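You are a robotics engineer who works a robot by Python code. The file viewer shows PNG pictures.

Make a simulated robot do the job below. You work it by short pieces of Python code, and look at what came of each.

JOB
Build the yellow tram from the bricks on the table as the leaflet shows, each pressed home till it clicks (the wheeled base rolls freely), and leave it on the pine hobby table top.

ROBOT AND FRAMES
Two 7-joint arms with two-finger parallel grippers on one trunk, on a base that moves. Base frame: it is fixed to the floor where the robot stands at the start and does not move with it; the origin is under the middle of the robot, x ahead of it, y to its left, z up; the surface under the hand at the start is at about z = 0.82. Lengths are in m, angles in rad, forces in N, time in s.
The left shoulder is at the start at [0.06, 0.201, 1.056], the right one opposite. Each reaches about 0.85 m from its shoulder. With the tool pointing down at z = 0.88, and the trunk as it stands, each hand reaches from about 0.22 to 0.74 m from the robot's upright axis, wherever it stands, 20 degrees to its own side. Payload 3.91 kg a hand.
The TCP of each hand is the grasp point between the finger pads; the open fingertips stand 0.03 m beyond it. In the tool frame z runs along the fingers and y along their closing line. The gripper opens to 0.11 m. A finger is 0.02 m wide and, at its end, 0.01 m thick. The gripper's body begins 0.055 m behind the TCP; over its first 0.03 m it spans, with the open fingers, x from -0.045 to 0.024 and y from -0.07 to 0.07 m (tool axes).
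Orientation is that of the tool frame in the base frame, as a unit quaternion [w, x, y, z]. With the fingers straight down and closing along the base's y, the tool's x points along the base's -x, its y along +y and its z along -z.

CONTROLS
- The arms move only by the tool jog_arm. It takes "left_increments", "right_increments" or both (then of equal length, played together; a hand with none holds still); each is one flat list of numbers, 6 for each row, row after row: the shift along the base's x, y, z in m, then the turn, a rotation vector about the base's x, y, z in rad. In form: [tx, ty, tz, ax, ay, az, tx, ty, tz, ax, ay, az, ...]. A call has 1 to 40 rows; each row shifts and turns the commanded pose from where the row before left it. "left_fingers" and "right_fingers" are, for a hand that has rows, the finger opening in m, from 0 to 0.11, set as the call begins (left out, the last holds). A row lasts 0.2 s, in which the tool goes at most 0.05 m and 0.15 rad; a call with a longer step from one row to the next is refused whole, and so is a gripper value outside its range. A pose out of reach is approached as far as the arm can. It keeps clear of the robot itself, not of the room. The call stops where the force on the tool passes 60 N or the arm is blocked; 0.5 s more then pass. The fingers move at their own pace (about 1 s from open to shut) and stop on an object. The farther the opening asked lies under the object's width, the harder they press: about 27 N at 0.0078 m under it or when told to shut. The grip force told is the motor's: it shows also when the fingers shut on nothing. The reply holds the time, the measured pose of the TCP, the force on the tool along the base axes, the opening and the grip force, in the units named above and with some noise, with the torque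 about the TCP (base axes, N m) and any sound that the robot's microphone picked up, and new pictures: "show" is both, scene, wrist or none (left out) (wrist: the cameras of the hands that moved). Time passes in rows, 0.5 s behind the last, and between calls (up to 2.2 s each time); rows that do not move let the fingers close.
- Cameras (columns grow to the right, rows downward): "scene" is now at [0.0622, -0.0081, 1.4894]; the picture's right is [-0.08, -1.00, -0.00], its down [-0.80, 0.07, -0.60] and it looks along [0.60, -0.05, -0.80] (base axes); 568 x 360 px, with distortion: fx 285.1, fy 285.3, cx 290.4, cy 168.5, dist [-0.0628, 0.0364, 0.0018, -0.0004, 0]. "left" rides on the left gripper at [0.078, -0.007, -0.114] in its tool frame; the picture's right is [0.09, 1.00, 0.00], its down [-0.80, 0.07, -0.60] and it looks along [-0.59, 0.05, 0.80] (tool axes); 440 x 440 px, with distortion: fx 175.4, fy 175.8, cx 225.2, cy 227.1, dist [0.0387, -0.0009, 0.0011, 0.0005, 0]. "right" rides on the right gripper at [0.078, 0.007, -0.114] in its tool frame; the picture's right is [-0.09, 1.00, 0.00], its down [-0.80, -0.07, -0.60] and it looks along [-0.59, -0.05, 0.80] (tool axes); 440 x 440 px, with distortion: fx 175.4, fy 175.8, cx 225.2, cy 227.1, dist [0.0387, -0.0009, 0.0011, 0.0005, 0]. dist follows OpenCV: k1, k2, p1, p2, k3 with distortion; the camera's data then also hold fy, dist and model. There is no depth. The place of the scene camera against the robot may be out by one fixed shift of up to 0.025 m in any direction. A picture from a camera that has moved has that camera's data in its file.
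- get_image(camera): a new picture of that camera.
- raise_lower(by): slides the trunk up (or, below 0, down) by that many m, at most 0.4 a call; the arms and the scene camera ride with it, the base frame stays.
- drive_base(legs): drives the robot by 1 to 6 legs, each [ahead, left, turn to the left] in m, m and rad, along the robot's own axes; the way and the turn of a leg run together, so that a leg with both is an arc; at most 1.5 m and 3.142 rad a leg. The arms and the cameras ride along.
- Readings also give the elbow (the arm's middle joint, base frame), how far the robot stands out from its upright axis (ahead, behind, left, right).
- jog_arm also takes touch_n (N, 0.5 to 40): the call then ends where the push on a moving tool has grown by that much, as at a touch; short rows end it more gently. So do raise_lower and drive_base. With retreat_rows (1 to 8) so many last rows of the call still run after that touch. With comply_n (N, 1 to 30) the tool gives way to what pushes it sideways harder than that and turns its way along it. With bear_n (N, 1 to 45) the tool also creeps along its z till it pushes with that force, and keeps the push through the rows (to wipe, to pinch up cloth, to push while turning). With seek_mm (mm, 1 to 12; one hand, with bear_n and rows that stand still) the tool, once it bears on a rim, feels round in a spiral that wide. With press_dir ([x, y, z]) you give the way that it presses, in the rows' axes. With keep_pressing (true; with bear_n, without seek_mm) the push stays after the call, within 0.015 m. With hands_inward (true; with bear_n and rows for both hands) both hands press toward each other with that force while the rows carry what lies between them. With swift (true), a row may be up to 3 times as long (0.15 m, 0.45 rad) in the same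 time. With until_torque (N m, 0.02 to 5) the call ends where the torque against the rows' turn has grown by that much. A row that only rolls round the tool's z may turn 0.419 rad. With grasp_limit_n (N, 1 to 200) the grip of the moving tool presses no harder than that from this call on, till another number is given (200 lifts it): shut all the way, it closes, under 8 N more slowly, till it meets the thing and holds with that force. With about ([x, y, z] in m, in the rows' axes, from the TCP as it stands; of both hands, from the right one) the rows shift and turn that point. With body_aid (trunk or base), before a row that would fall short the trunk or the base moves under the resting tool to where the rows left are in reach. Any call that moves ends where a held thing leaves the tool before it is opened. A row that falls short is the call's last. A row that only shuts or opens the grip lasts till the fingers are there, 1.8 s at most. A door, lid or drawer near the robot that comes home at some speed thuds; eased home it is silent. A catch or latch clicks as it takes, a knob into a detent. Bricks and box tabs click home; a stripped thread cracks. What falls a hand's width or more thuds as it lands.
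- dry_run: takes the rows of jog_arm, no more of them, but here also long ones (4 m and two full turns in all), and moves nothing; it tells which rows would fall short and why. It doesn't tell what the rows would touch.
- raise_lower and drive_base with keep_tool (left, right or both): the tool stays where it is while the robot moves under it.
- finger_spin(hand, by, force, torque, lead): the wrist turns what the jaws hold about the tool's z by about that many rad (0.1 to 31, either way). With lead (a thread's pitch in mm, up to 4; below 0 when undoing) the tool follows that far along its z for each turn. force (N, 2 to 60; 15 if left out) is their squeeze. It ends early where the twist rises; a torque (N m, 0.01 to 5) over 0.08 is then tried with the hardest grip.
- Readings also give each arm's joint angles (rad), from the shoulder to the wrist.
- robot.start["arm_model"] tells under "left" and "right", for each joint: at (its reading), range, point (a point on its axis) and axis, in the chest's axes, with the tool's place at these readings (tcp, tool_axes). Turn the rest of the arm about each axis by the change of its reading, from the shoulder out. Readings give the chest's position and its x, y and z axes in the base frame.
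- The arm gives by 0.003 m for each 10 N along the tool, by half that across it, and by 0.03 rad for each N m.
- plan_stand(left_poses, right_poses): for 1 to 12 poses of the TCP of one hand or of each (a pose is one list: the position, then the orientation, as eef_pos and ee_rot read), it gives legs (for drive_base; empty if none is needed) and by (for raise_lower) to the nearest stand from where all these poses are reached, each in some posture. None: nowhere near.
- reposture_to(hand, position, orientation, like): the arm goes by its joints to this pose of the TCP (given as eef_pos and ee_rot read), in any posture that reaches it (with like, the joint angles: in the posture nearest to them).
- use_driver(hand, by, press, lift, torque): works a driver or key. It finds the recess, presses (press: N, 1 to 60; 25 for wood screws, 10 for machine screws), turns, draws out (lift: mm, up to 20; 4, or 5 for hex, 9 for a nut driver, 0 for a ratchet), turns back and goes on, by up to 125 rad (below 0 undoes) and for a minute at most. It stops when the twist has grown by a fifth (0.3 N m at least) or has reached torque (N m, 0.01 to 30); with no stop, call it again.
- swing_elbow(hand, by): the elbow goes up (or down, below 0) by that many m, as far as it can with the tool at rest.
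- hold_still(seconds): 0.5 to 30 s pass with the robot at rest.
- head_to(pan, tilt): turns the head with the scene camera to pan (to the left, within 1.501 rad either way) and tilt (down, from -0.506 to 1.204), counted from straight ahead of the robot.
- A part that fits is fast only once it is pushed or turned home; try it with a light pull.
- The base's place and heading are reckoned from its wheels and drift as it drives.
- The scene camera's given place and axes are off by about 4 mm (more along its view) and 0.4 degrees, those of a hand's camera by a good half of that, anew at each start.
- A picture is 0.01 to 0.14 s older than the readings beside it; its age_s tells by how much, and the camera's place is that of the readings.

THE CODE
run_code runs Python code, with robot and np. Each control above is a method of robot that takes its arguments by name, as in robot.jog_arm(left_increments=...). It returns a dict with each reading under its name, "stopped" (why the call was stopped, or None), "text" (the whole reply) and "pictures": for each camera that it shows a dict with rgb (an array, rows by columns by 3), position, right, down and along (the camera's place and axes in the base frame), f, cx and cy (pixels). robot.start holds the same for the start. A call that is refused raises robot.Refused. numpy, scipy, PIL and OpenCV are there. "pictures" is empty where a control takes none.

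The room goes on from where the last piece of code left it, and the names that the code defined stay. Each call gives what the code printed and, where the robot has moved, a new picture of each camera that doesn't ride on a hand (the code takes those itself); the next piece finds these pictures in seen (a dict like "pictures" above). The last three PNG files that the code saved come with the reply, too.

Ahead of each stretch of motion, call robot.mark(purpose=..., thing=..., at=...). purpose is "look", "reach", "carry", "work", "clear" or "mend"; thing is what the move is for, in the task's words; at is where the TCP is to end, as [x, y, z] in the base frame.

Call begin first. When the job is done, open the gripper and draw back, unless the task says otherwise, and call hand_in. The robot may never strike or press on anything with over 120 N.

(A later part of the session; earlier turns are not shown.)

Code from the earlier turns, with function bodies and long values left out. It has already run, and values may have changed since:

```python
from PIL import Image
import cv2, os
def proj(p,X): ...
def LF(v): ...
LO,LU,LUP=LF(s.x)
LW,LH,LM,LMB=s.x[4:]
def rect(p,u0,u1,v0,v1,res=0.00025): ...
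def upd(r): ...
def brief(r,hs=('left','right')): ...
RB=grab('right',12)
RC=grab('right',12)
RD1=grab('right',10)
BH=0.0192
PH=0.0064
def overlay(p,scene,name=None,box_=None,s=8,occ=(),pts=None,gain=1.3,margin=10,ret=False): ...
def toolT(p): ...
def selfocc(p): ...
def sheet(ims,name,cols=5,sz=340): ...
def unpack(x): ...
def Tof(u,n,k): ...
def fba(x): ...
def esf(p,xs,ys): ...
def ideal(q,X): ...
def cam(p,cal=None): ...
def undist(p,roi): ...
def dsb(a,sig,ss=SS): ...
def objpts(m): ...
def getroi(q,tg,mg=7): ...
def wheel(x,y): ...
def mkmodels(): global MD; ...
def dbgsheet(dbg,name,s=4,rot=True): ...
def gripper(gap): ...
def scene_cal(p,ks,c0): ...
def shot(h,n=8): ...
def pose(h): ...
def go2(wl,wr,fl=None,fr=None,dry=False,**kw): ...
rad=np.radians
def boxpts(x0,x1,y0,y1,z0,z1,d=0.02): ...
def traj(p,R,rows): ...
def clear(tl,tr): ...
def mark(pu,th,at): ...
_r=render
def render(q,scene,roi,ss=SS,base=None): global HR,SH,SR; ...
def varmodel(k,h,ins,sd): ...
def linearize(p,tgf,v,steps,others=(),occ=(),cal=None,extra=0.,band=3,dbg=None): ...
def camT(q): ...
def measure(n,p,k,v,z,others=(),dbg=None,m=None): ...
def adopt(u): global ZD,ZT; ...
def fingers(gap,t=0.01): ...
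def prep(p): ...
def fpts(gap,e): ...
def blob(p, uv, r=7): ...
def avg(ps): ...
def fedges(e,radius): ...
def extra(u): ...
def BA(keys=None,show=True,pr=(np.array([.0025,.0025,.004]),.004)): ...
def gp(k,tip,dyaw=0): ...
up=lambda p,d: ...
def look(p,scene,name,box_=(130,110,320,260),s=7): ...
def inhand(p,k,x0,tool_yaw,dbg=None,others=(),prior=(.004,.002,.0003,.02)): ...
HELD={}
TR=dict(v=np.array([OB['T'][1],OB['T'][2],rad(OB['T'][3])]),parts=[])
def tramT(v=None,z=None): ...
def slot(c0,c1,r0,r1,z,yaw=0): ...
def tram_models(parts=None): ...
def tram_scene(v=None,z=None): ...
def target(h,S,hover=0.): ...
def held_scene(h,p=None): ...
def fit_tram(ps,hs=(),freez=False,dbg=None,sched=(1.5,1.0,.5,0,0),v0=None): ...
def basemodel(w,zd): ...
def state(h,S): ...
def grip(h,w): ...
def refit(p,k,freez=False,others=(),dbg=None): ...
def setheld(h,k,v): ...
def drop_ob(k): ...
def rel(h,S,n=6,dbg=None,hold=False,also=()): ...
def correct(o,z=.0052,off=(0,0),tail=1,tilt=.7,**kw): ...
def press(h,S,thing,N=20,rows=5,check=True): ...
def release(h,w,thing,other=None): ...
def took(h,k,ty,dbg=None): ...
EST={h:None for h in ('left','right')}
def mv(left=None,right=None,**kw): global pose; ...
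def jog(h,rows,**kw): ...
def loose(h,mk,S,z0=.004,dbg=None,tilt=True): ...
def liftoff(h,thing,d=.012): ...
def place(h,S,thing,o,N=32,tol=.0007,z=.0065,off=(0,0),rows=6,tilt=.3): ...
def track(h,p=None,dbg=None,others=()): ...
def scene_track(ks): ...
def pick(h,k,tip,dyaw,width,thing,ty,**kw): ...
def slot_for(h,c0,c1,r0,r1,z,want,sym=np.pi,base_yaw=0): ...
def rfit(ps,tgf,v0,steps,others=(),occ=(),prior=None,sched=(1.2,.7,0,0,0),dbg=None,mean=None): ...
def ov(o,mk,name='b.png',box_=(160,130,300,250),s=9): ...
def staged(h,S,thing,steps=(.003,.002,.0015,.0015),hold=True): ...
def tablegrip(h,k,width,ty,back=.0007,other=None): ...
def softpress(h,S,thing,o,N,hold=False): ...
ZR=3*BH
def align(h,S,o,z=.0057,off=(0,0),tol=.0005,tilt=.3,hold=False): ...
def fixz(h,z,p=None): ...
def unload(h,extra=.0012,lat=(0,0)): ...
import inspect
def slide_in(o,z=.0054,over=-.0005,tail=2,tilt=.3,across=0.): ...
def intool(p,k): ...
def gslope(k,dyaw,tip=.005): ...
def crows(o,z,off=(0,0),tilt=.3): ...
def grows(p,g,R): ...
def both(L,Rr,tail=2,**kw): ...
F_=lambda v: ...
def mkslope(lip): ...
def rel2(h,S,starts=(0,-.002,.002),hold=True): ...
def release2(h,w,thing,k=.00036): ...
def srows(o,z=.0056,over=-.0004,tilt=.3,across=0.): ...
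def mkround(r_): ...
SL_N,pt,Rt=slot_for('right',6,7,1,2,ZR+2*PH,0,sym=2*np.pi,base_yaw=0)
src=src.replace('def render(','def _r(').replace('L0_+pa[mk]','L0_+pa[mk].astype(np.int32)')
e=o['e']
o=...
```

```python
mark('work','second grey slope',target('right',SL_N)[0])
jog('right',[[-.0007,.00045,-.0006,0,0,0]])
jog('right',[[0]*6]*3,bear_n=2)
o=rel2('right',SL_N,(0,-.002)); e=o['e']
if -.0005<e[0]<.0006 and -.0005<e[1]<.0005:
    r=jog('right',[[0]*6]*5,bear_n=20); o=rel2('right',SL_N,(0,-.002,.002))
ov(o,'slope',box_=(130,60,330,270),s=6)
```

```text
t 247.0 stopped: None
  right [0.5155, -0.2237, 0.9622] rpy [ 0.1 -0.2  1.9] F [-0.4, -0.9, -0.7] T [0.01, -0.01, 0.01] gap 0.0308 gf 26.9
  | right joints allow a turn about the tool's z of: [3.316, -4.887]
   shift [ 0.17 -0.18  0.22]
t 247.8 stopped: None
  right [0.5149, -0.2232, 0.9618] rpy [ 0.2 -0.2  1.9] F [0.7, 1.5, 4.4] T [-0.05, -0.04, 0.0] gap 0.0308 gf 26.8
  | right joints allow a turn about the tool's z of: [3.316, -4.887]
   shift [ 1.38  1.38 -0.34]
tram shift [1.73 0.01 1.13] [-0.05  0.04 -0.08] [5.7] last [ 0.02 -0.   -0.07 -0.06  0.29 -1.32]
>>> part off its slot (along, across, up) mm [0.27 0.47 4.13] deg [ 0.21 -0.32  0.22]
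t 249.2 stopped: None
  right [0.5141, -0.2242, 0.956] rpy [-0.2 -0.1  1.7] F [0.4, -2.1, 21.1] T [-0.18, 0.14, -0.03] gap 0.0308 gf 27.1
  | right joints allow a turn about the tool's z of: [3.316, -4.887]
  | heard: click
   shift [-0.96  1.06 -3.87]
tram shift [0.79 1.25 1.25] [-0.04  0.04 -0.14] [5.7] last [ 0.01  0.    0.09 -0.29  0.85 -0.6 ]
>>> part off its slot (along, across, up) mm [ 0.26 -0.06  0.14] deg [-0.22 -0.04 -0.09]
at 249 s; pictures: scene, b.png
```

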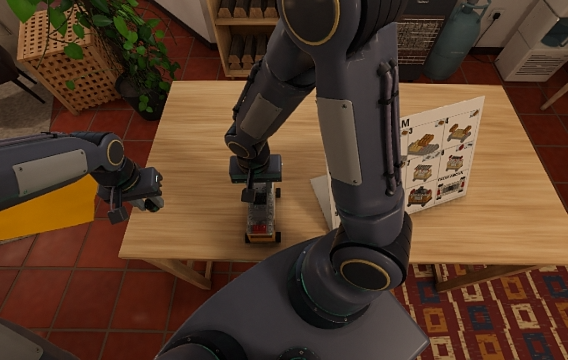

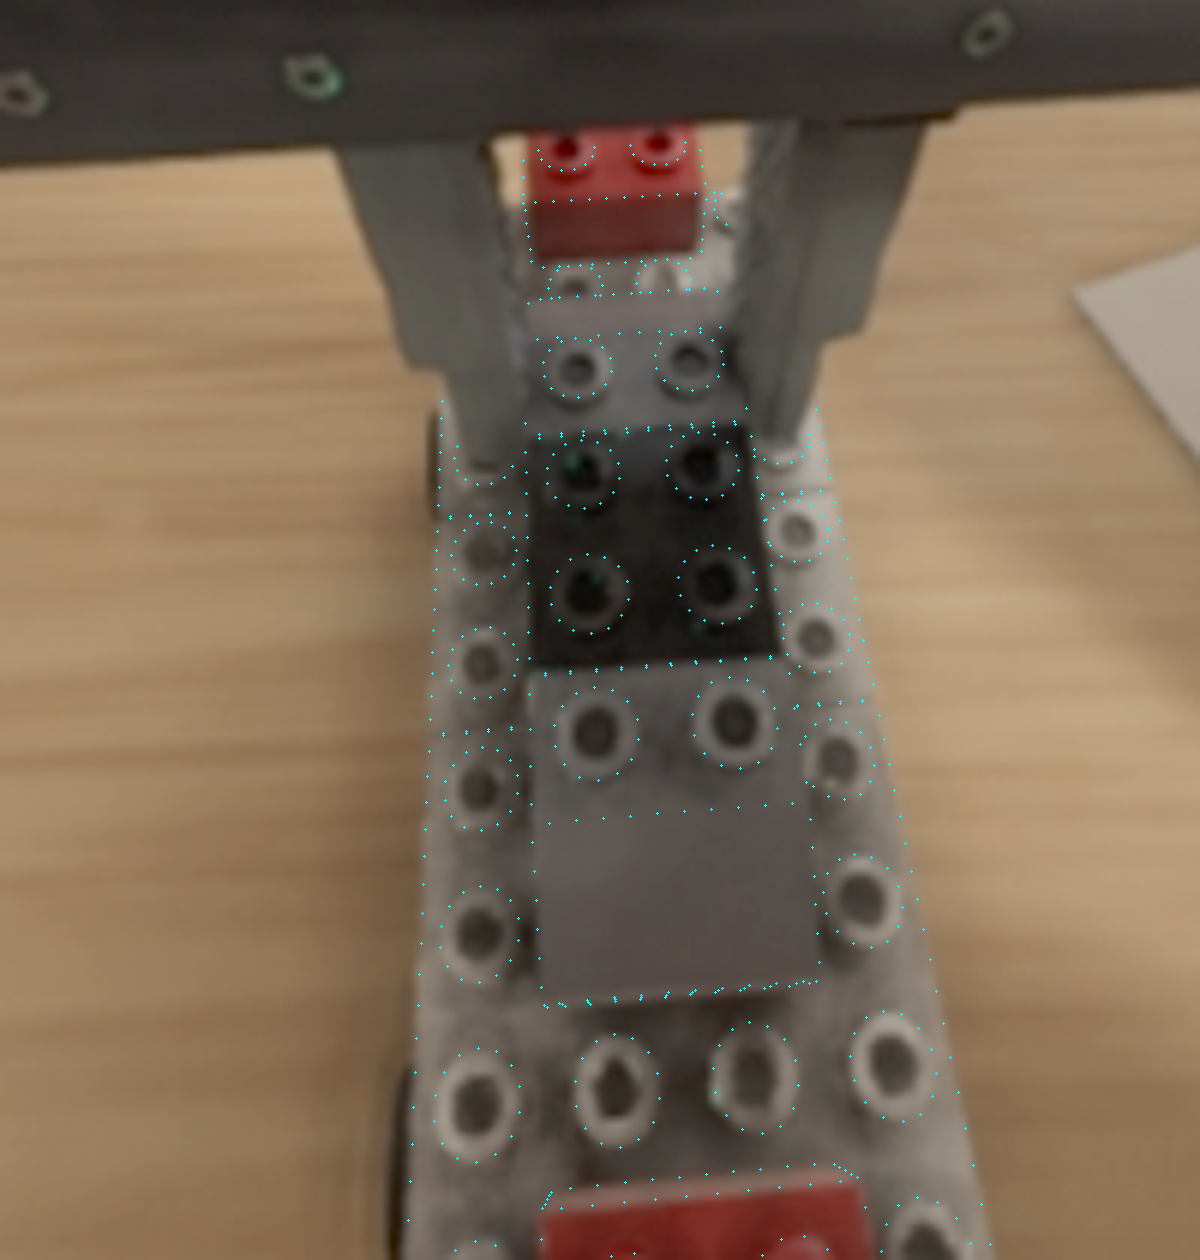

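```python
TR['parts'].append(('slope',SL_N)); HELD.pop('right')
import os,glob
print(os.getcwd(),[(f,Image.open(f).size) for f in sorted(glob.glob('*.png'),key=os.path.getmtime)])
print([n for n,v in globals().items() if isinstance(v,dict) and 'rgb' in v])
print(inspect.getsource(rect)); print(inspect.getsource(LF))
```

```text
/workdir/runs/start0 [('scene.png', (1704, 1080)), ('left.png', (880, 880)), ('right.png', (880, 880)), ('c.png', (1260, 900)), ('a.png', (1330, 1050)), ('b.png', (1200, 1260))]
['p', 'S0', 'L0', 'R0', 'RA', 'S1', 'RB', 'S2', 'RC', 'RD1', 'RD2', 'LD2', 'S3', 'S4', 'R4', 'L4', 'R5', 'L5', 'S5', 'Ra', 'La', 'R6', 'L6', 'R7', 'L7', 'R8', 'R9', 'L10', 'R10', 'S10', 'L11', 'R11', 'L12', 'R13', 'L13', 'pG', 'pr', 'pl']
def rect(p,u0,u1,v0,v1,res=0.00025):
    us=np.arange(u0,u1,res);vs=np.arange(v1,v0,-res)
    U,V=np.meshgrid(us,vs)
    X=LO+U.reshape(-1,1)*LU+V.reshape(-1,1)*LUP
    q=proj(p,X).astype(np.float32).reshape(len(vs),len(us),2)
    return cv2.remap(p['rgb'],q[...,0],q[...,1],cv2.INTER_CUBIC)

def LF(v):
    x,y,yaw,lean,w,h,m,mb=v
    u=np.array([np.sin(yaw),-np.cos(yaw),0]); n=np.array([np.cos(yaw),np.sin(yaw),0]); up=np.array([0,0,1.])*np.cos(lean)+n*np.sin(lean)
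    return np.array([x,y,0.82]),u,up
at 249 s; pictures: none, as the robot has not moved
```

```python
cands=[]
for n_ in ['RA','RB','RC','RD1','RD2','LD2','R4','R5','R6','R7']:
    p_=globals()[n_]
    res_=[]
    for (u_,v_2) in ((LW*3.5,LH*.5),(LW*2.5,LH*.5),(LW*1.5,LH*.5),(LW*.5,LH*.5)):
        X=LO+(u_+LM)*LU+(v_2+LMB)*LUP; U=proj(p_,X[None])[0]; d=X-p_['position']
        res_.append((round(float(np.linalg.norm(d)),3),np.round(U).astype(int).tolist() if d@p_['along']>0 else None))
    print(n_,res_)
Image.fromarray(np.hstack([np.rot90(RB['rgb'],2),np.rot90(RC['rgb'],2),np.rot90(RD1['rgb'],2)]).astype(np.uint8)).save('a.png')
```

```text
RA [(0.248, [-279, -201]), (0.192, [2, -226]), (0.181, [295, -288]), (0.221, [685, -418])]
RB [(0.193, [112, 124]), (0.169, [236, 112]), (0.2, [372, 95]), (0.269, [539, 69])]
RC [(0.328, [-84, 147]), (0.25, [34, 140]), (0.194, [147, 132]), (0.183, [260, 121])]
RD1 [(0.735, [76, 341]), (0.639, [89, 327]), (0.546, [105, 312]), (0.456, [123, 292])]
RD2 [(0.766, [95, 310]), (0.675, [107, 297]), (0.587, [122, 281]), (0.505, [139, 262])]
LD2 [(0.968, [-214, 154]), (0.877, [-169, 144]), (0.79, [-124, 133]), (0.706, [-77, 122])]
R4 [(0.628, [-149, 132]), (0.543, [-88, 117]), (0.465, [-24, 102]), (0.396, [42, 85])]
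R5 [(0.522, [-401, 3]), (0.454, [-419, -129]), (0.401, [-454, -357]), (0.368, [-479, -777])]
R6 [(0.445, [43748, 14520]), (0.383, [1409797899503706, 763121110867830]), (0.341, None), (0.325, None)]
R7 [(0.445, [52088, 17331]), (0.383, None), (0.341, None), (0.325, None)]
at 249 s; pictures: a.png
```

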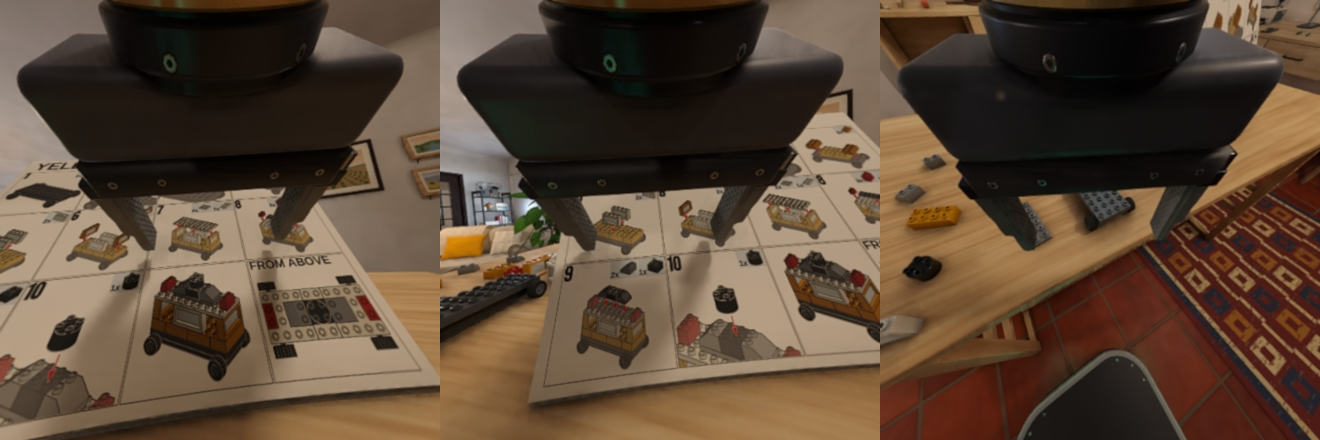

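```python
a_=rect(RB,LM+LW*1,LM+LW*4,LMB,LMB+LH,res=.0002)
a_=(255*(np.clip(a_,0,255)/255.)**(1/1.5)).astype(np.uint8)
Image.fromarray(a_).save('a.png')
```

```text
at 249 s; pictures: a.png
```

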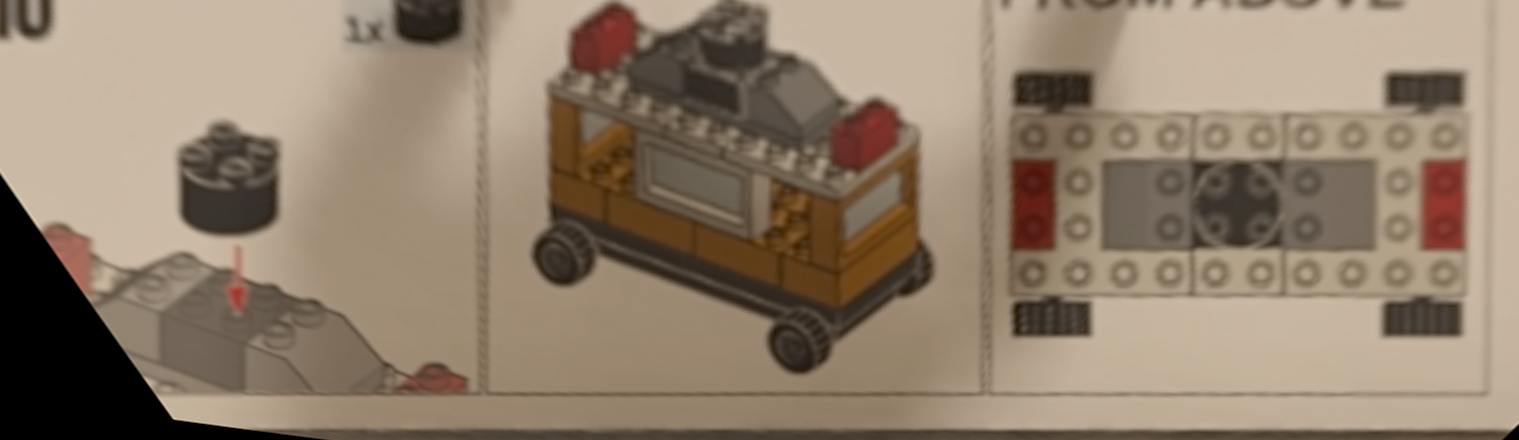

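```python
release2('right',.05,'second grey slope',k=.0003); EST['left']=None
SL_Q,pt,Rt=slot_for('left',4,5,1,2,ZR+2*PH+BH,0,sym=np.pi/2); print(pt)
mark('carry','round black brick',pt)
pR=pose('right')[0]
mv(right=[(up(pR,.036),None),((.70,-.235,1.02),None)],left=[((.475,-.13,1.008),Rt),(pt+[0,.006,.022],Rt),(pt+[0,0,.012],Rt)],early='right',late='left',delay=3,tail=2)
fixz('left',.0375)
o=rel2('left',SL_Q,(0,-.003,.003)); ov(o,'round',box_=(130,60,330,260),s=6)
```

```text
t 250.0 stopped: None
  right [0.5127, -0.2247, 0.9565] rpy [-0.2  0.   1.7] F [-0.3, -1.0, 0.4] T [0.01, 0.02, 0.03] gap 0.0498 gf 0.0
  | right joints allow a turn about the tool's z of: [3.316, -4.887]
[ 0.48397748 -0.22376568  0.97864606]
rows 11 leaflet 0.057 hands 0.026 
t 253.4 stopped: None
  left [0.4827, -0.2211, 0.9911] rpy [ 0.2 -0.1  1.5] F [0.0, 0.8, -0.2] T [-0.02, 0.02, -0.03] gap 0.0304 gf 27.2
  right [0.7022, -0.2328, 1.0179] rpy [-0.3 -0.1  1.8] F [0.0, 0.9, -1.1] T [-0.01, -0.03, -0.01] gap 0.0498 gf 0.1
  | left joints allow a turn about the tool's z of: [4.189, -3.316]
  | right joints allow a turn about the tool's z of: [3.142, -4.014]
    left at [ 0.4819 -0.2226  0.9901] err mm [-2.1  1.2 -0.5] [ 0.14  0.01 -0.01] elbow [0.2949, -0.0893, 1.4106] q [-0.85, 0.902, 0.098, 1.749, -0.401, 0.819, 0.656]
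    right at [ 0.7033 -0.2343  1.0201] err mm [3.3 0.7 0.1]  elbow [0.5043, -0.3756, 1.422] q [-0.166, 0.572, -0.333, 1.677, -0.223, 0.888, 0.611]
    arm-leaflet 0.236
    left reads off by mm [-2.1  1.2 -0.5] deg [ 0.14  0.01 -0.01]
    right reads off by mm [3.3 0.7 0.1] deg [0. 0. 0.]
in hand Q [-0.75  0.19 37.52] -0.3 sd [0.06 0.05 0.05] [5.7]
tram shift [ 0.2  -1.59  0.45] [0.03 0.14 0.29] [6.2] last [-0.01 -0.03 -0.14 -0.24 -0.08 -0.18]
>>> part off its slot (along, across, up) mm [-2.23  3.05 11.02] deg [-0.01 -0.28  0.21]
at 253 s; pictures: scene, b.png
```

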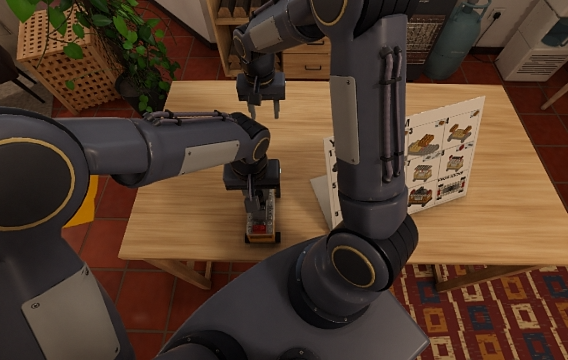

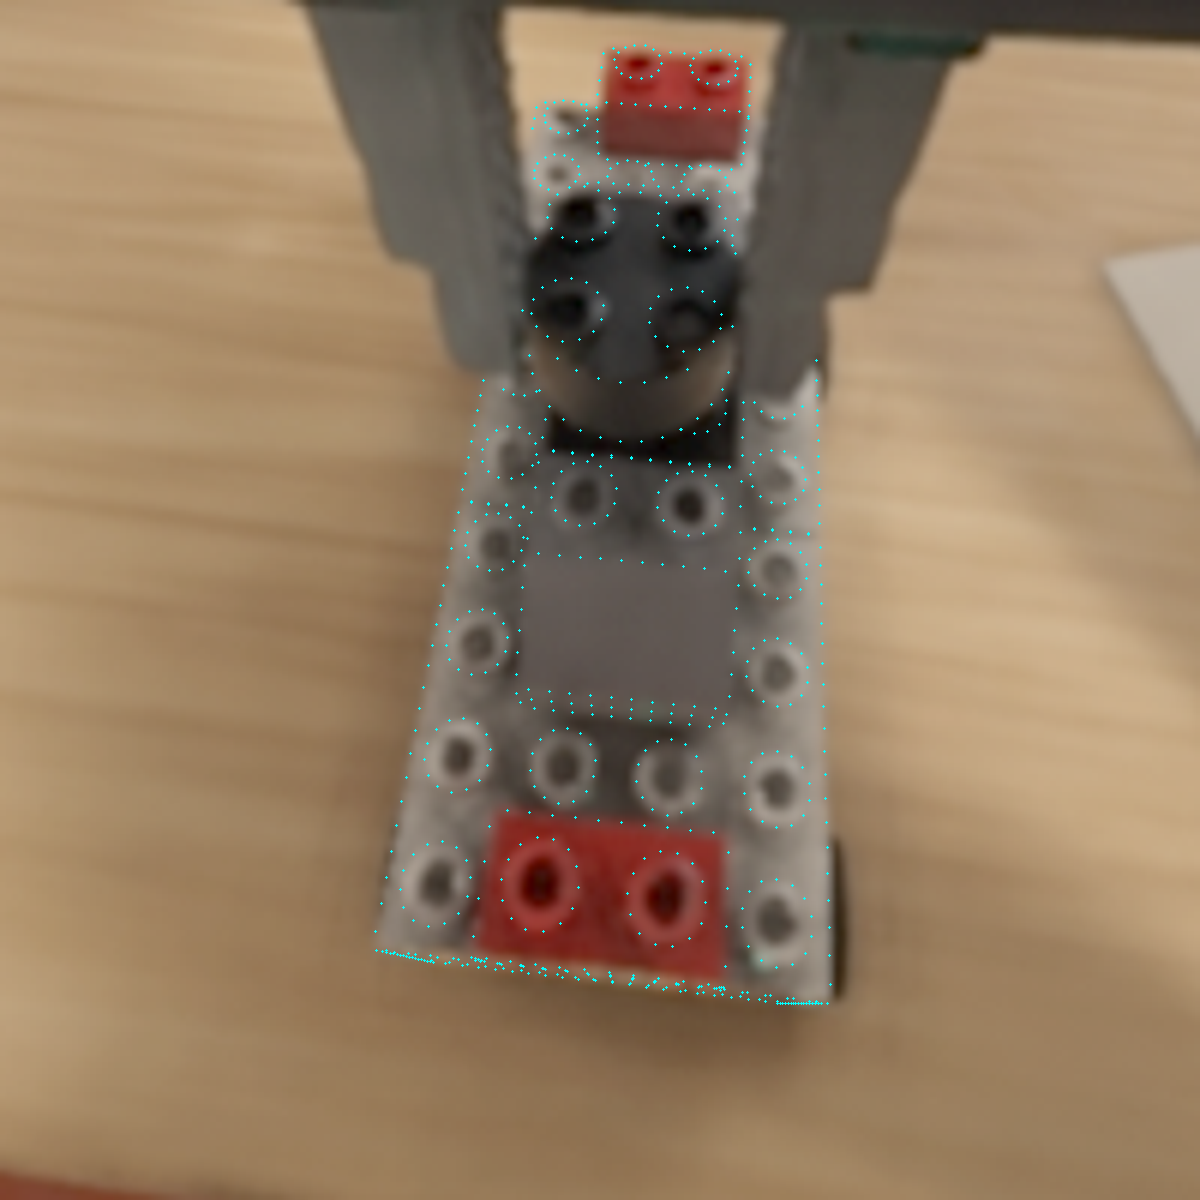

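```python
correct(o,z=.006,off=(-.0003,0),tilt=.3,tail=2); o=rel2('left',SL_Q,(0,))
```

```text
t 254.2 stopped: None
  left [0.485, -0.2247, 0.9856] rpy [ 0.2 -0.1  1.5] F [-0.5, -0.2, 0.2] T [-0.03, 0.01, 0.01] gap 0.0304 gf 26.9
  | left joints allow a turn about the tool's z of: [4.189, -3.316]
   shift [ 2.55 -2.4  -5.33]
tram shift [ 0.31  0.11 -0.24] [-0.02  0.01  0.14] [6.4] last [ 0.01  0.01 -0.02  0.25  0.38  0.15]
>>> part off its slot (along, across, up) mm [0.44 0.24 6.4 ] deg [ 0.12 -0.12  0.32]
at 254 s; pictures: scene
```

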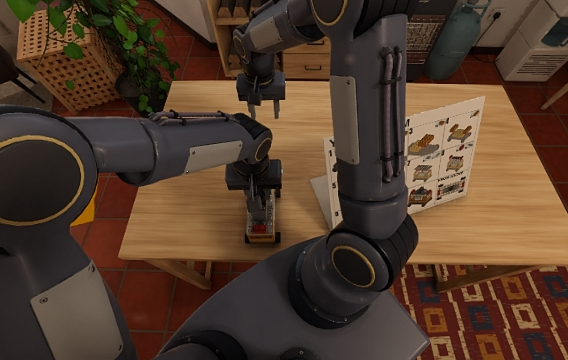

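```python
jog('left',[[-.0005,-.0001,-.0013,0,0,0],[0]*6]); o=rel2('left',SL_Q,(0,)); e=o['e']
if -.0006<e[0]<.0004 and -.0004<e[1]<.0005:
    mark('work','round black brick',target('left',SL_Q)[0])
    r=jog('left',[[0]*6]*5,bear_n=20); o=rel2('left',SL_Q,(0,.002))
ov(o,'round',box_=(130,60,330,260),s=6)
```

```text
t 254.9 stopped: None
  left [0.4843, -0.2242, 0.983] rpy [ 0.2 -0.   1.5] F [0.1, -0.3, 0.5] T [-0.01, 0.02, -0.02] gap 0.0304 gf 27.3
  | left joints allow a turn about the tool's z of: [4.189, -3.316]
   shift [-2.81  0.57 -0.28]
tram shift [-2.18  1.02  0.01] [ 0.01 -0.16 -0.14] [6.1] last [-0.03  0.01  0.    0.22  0.41 -0.44]
>>> part off its slot (along, across, up) mm [ 0.02 -0.23  5.87] deg [0.27 0.22 0.31]
t 256.1 stopped: None
  left [0.4856, -0.225, 0.9786] rpy [ 0.2 -0.2  1.5] F [-0.3, 2.2, 19.8] T [0.05, 0.1, -0.07] gap 0.0304 gf 27.1
  | left joints allow a turn about the tool's z of: [4.189, -3.316]
  | heard: click
   shift [ 3.25 -1.51 -7.12]
tram shift [ 0.36 -0.63  1.58] [-1.33  0.63  0.85] [10.0] last [-0.04  0.04  0.04 -0.47 -1.32  0.08]
>>> part off its slot (along, across, up) mm [ 0.8  -0.78 -2.79] deg [-0.43 -0.87  1.55]
at 256 s; pictures: scene, b.png
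```

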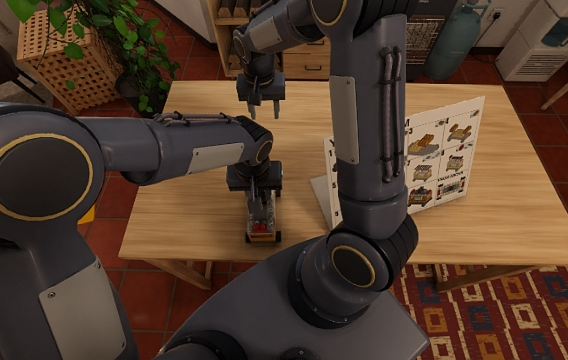

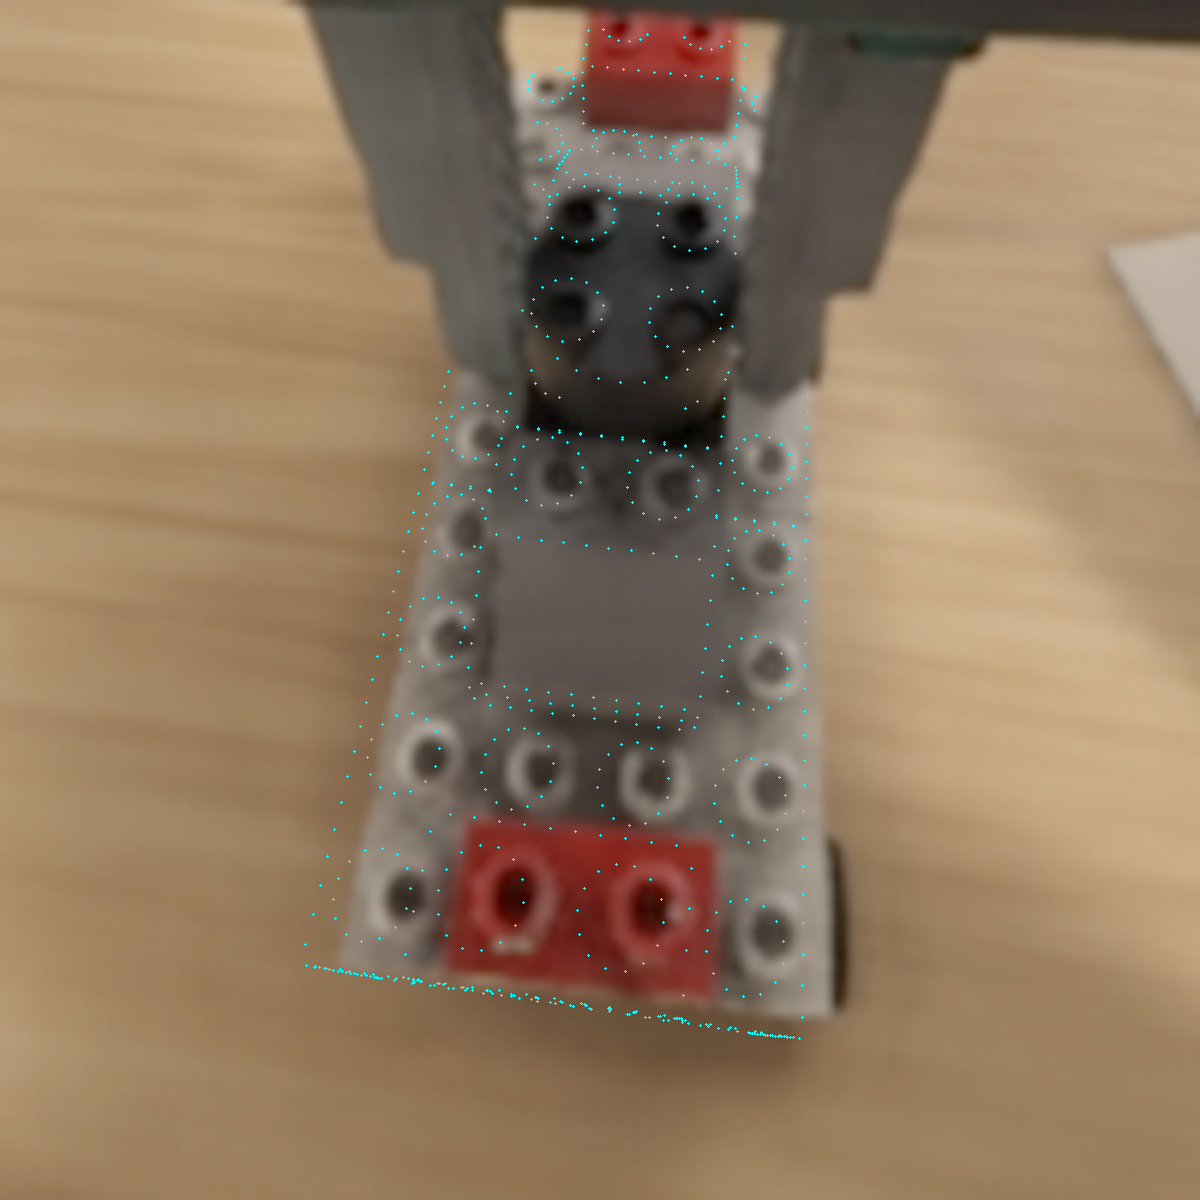

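```python
TR['v']=np.array([.4855,-.2252,rad(.75)])
o=rel2('left',SL_Q,(0,.002,-.002)); o=rel2('left',SL_Q,(0,))
ov(o,'round',box_=(130,60,330,260),s=6)
```

```text
tram shift [ 0.22 -0.68 -0.08] [0.56 0.02 0.35] [6.6] last [-0.02 -0.05 -0.    0.6   1.31 -0.14]
>>> part off its slot (along, across, up) mm [-0.09  0.32 -1.16] deg [ 0.2  -0.39 -0.13]
tram shift [ 0.49 -0.03 -0.49] [0.14 0.04 0.07] [6.3] last [ 0.01 -0.01 -0.01  0.08  0.23 -0.68]
>>> part off its slot (along, across, up) mm [-0.03  0.32 -0.74] deg [ 0.18 -0.11 -0.27]
at 256 s; pictures: b.png
```

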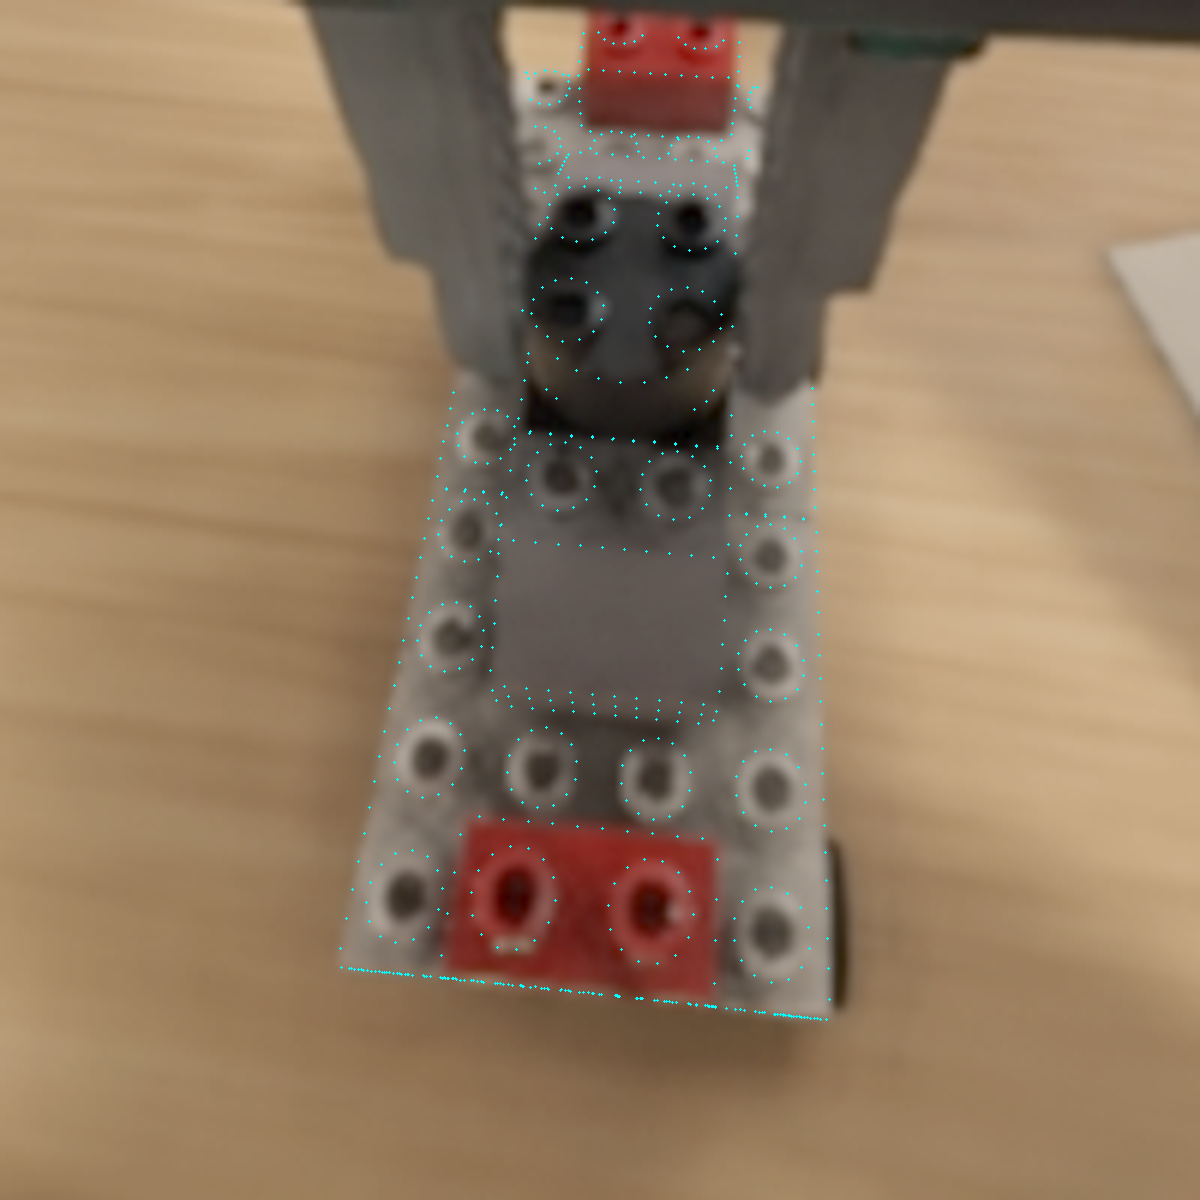

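```python
mark('work','round black brick',up(pose('left')[0],.002))
r=jog('left',[[0,0,.004,0,0,0],[0,0,.0025,0,0,0],[0,0,.0015,0,0,0],[0,0,.001,0,0,0]]+[[0]*6]*3)
TR['v'][0]-=.002
o=rel2('left',SL_Q,(0,.002,-.002)); ov(o,'round',box_=(130,60,330,260),s=6)
```

```text
t 257.6 stopped: None
  left [0.484, -0.2249, 0.9787] rpy [ 0.1 -0.   1. ] F [0.0, 0.0, -2.9] T [-0.03, -0.02, 0.01] gap 0.0304 gf 27.4
  | left joints allow a turn about the tool's z of: [4.189, -3.316]
   shift [-1.24 -0.56  1.39]
tram shift [ 0.72 -0.78  0.89] [-0.35 -0.    0.1 ] [6.0] last [ 0.02 -0.01 -0.03 -0.01  0.03 -0.06]
>>> part off its slot (along, across, up) mm [-0.02  0.36 -0.74] deg [ 0.08  0.08 -0.41]
at 258 s; pictures: scene, b.png
```

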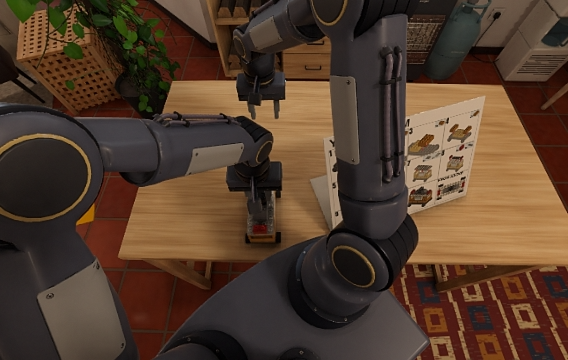

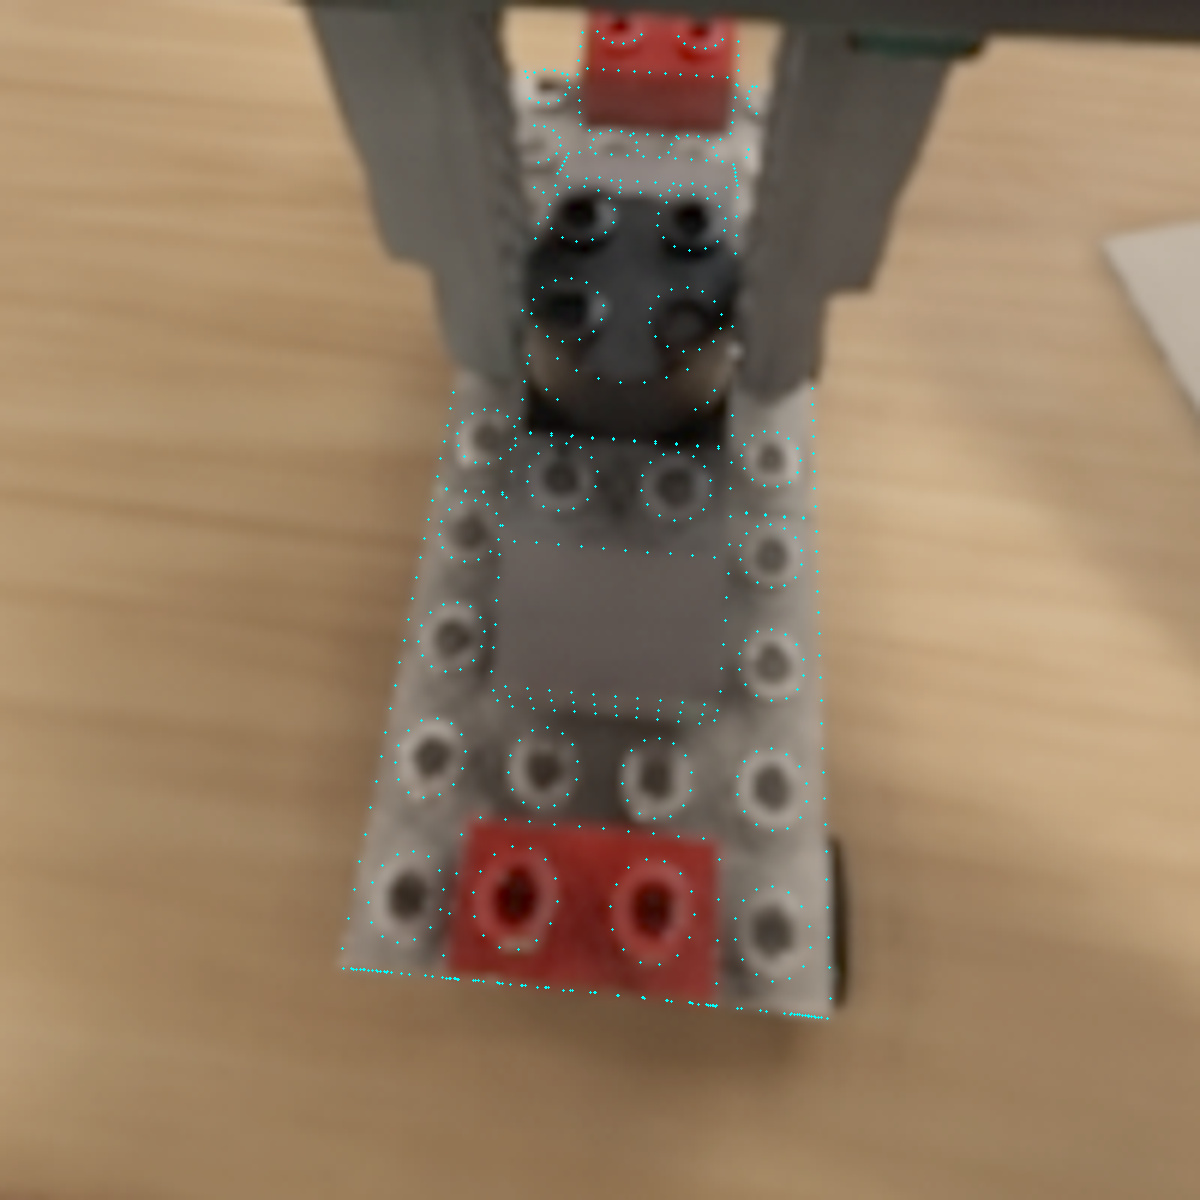

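```python
mark('clear','yellow tram',[.44,0,1.04])
r=jog('left',[[0,0,-.0022,0,0,0]])
r=upd(robot.jog_arm(left_increments=[0.]*18,left_fingers=.06)); brief(r,['left'])
assert r['left_finger_gap']>.052
TR['parts'].append(('round',SL_Q)); HELD.pop('left'); EST['left']=None; EST['right']=None
pL=pose('left')[0]
mv(left=[(up(pL,.04),None),((.465,-.12,1.045),None),((.44,-.03,1.05),None)],tail=1)
ps=shot('scene'); pl=shot('left')
Image.fromarray(np.clip(ps['rgb'],0,255).astype(np.uint8)).crop((215,150,315,265)).resize((900,1035),Image.BICUBIC).save('a.png')
overlay(pl,tram_scene(),'b.png',None,None,occ=selfocc(pl),gain=1.5,margin=20)
```

```text
t 258.1 stopped: None
  left [0.4844, -0.2249, 0.9787] rpy [ 0.1 -0.   1. ] F [0.0, 0.4, 1.1] T [0.06, 0.05, 0.02] gap 0.0304 gf 27.3
  | left joints allow a turn about the tool's z of: [4.189, -3.316]
   shift [0.53 0.01 0.02]
t 259.8 stopped: None
  left [0.4839, -0.2265, 0.9784] rpy [0.1 0.1 1. ] F [-1.2, 0.4, -0.2] T [-0.02, -0.02, -0.04] gap 0.0603 gf 0.0
  | left joints allow a turn about the tool's z of: [4.189, -3.316]
rows 8 leaflet 0.069 hands 0.074 
t 262.0 stopped: None
  left [0.442, -0.0276, 1.0521] rpy [0.1 0.1 1. ] F [0.4, -0.3, 0.6] T [0.02, -0.02, 0.0] gap 0.0603 gf 0.1
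  | left joints allow a turn about the tool's z of: [3.84, -4.014]
    left at [ 0.4418 -0.0287  1.0506] err mm [1.8 1.3 0.6]  elbow [0.1949, 0.0158, 1.4462] q [-0.468, 0.532, 0.049, 1.901, -0.419, 0.929, 0.202]
    left reads off by mm [1.8 1.3 0.6] deg [0. 0. 0.]
at 262 s; pictures: scene, a.png, b.png
```

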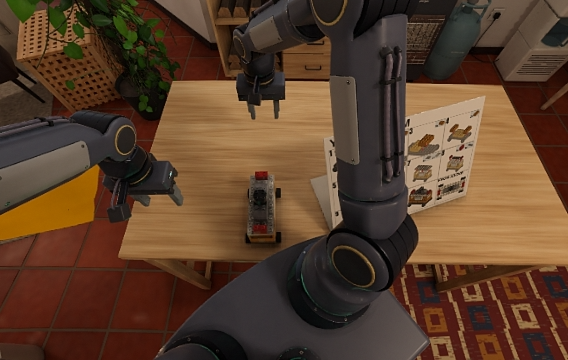

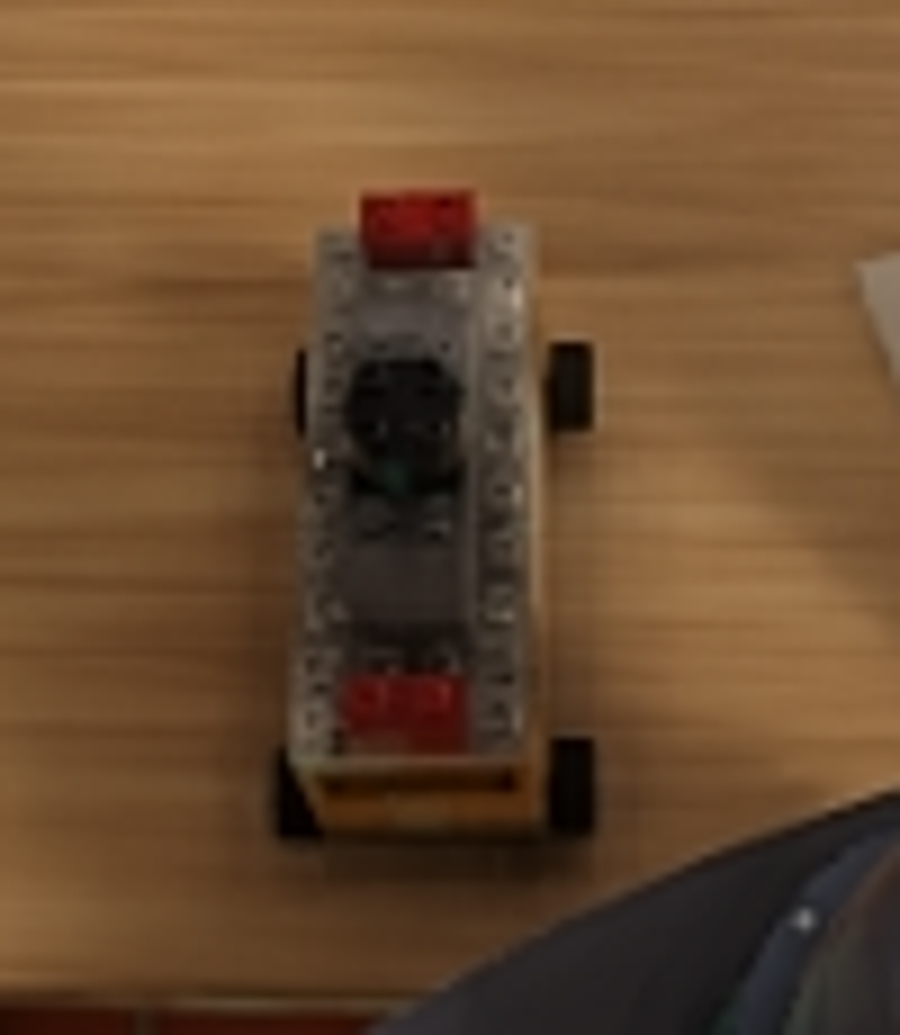

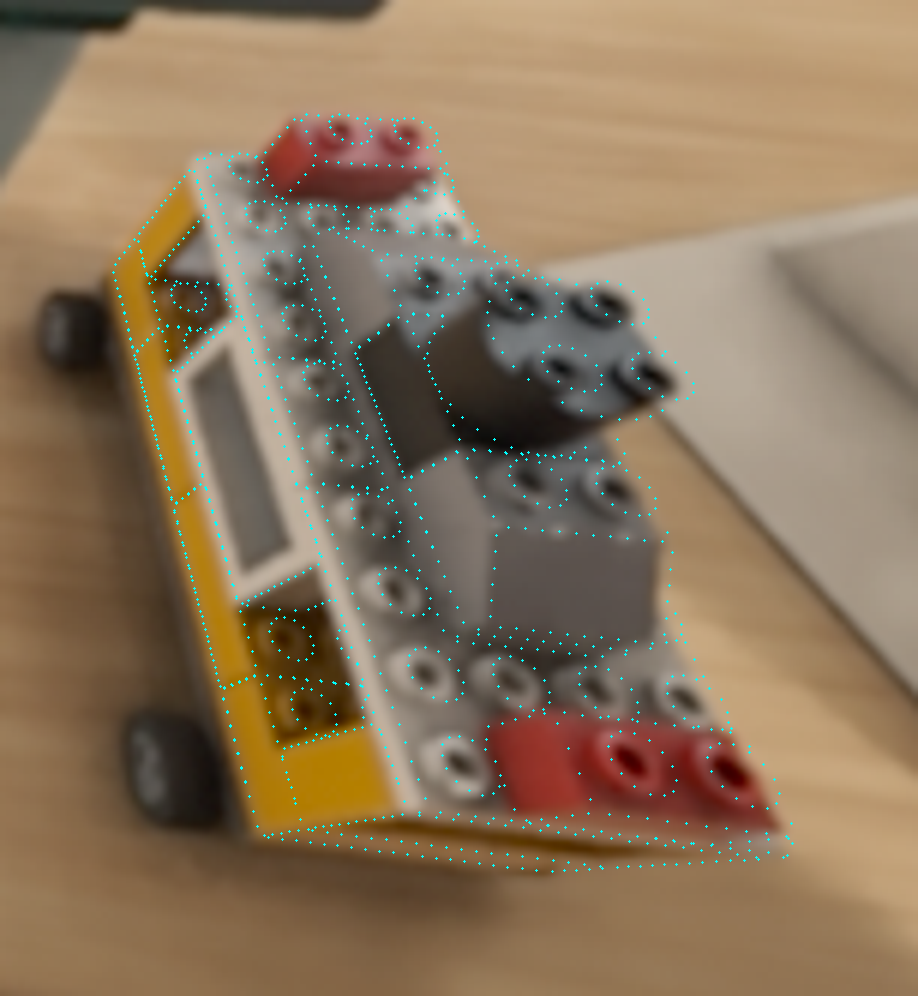

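```python
r=upd(robot.hold_still(seconds=1.5)); brief(r)
ps2=shot('scene'); pl2=shot('left')
A_=cv2.cvtColor(np.float32(ps['rgb'][160:255,235:295]),cv2.COLOR_RGB2GRAY); B_=cv2.cvtColor(np.float32(ps2['rgb'][160:255,235:295]),cv2.COLOR_RGB2GRAY)
print('shift px',cv2.phaseCorrelate(A_,B_), np.abs(A_-B_).mean())
a_=(255*(np.clip(pl2['rgb'],0,255)/255.)**(1/1.4)).astype(np.uint8)
Image.fromarray(a_).crop((0,60,170,240)).resize((1020,1080),Image.BICUBIC).rotate(180).save('a.png')
```

```text
t 263.5 stopped: None
  left [0.4421, -0.0277, 1.0521] rpy [0.1 0.1 1. ] F [-0.1, 0.6, -1.3] T [-0.02, 0.02, -0.03] gap 0.0603 gf 0.0
  right [0.7022, -0.2316, 1.0195] rpy [-0.2 -0.1  1.7] F [-0.2, 1.7, 0.2] T [0.02, -0.06, 0.0] gap 0.0498 gf 0.0
shift px ((-0.00036310269414130403, -0.019378053903757575), 1.0023543109496436) 1.5560122
at 264 s; pictures: scene, a.png
```

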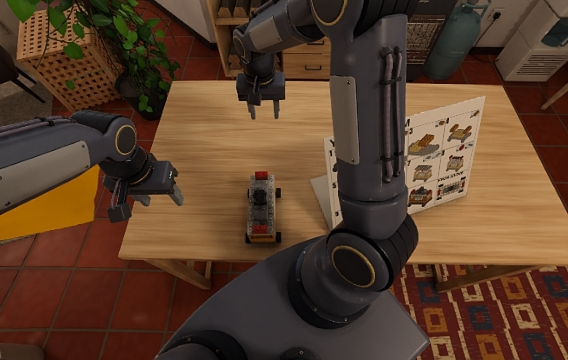

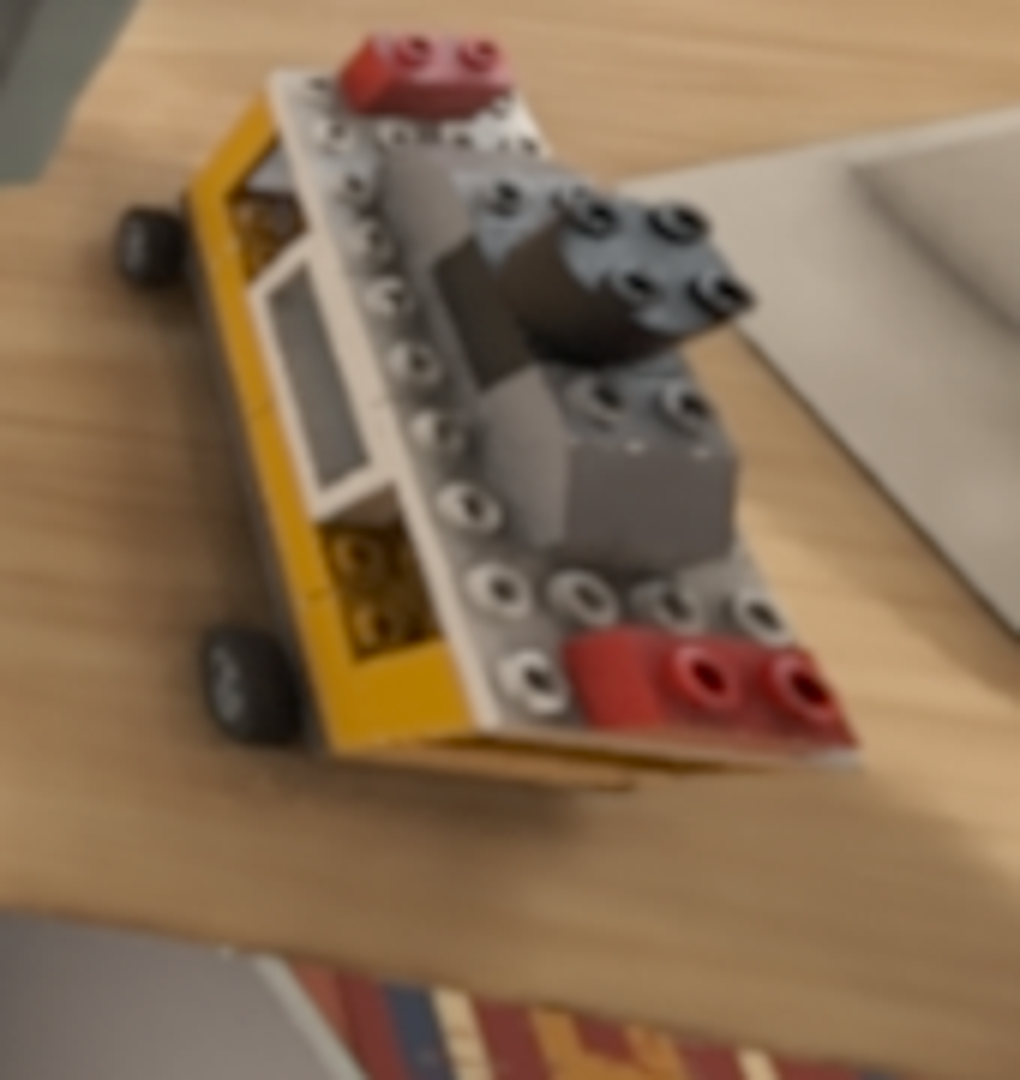

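Request:
hand_in()

```text
Handed in.
```

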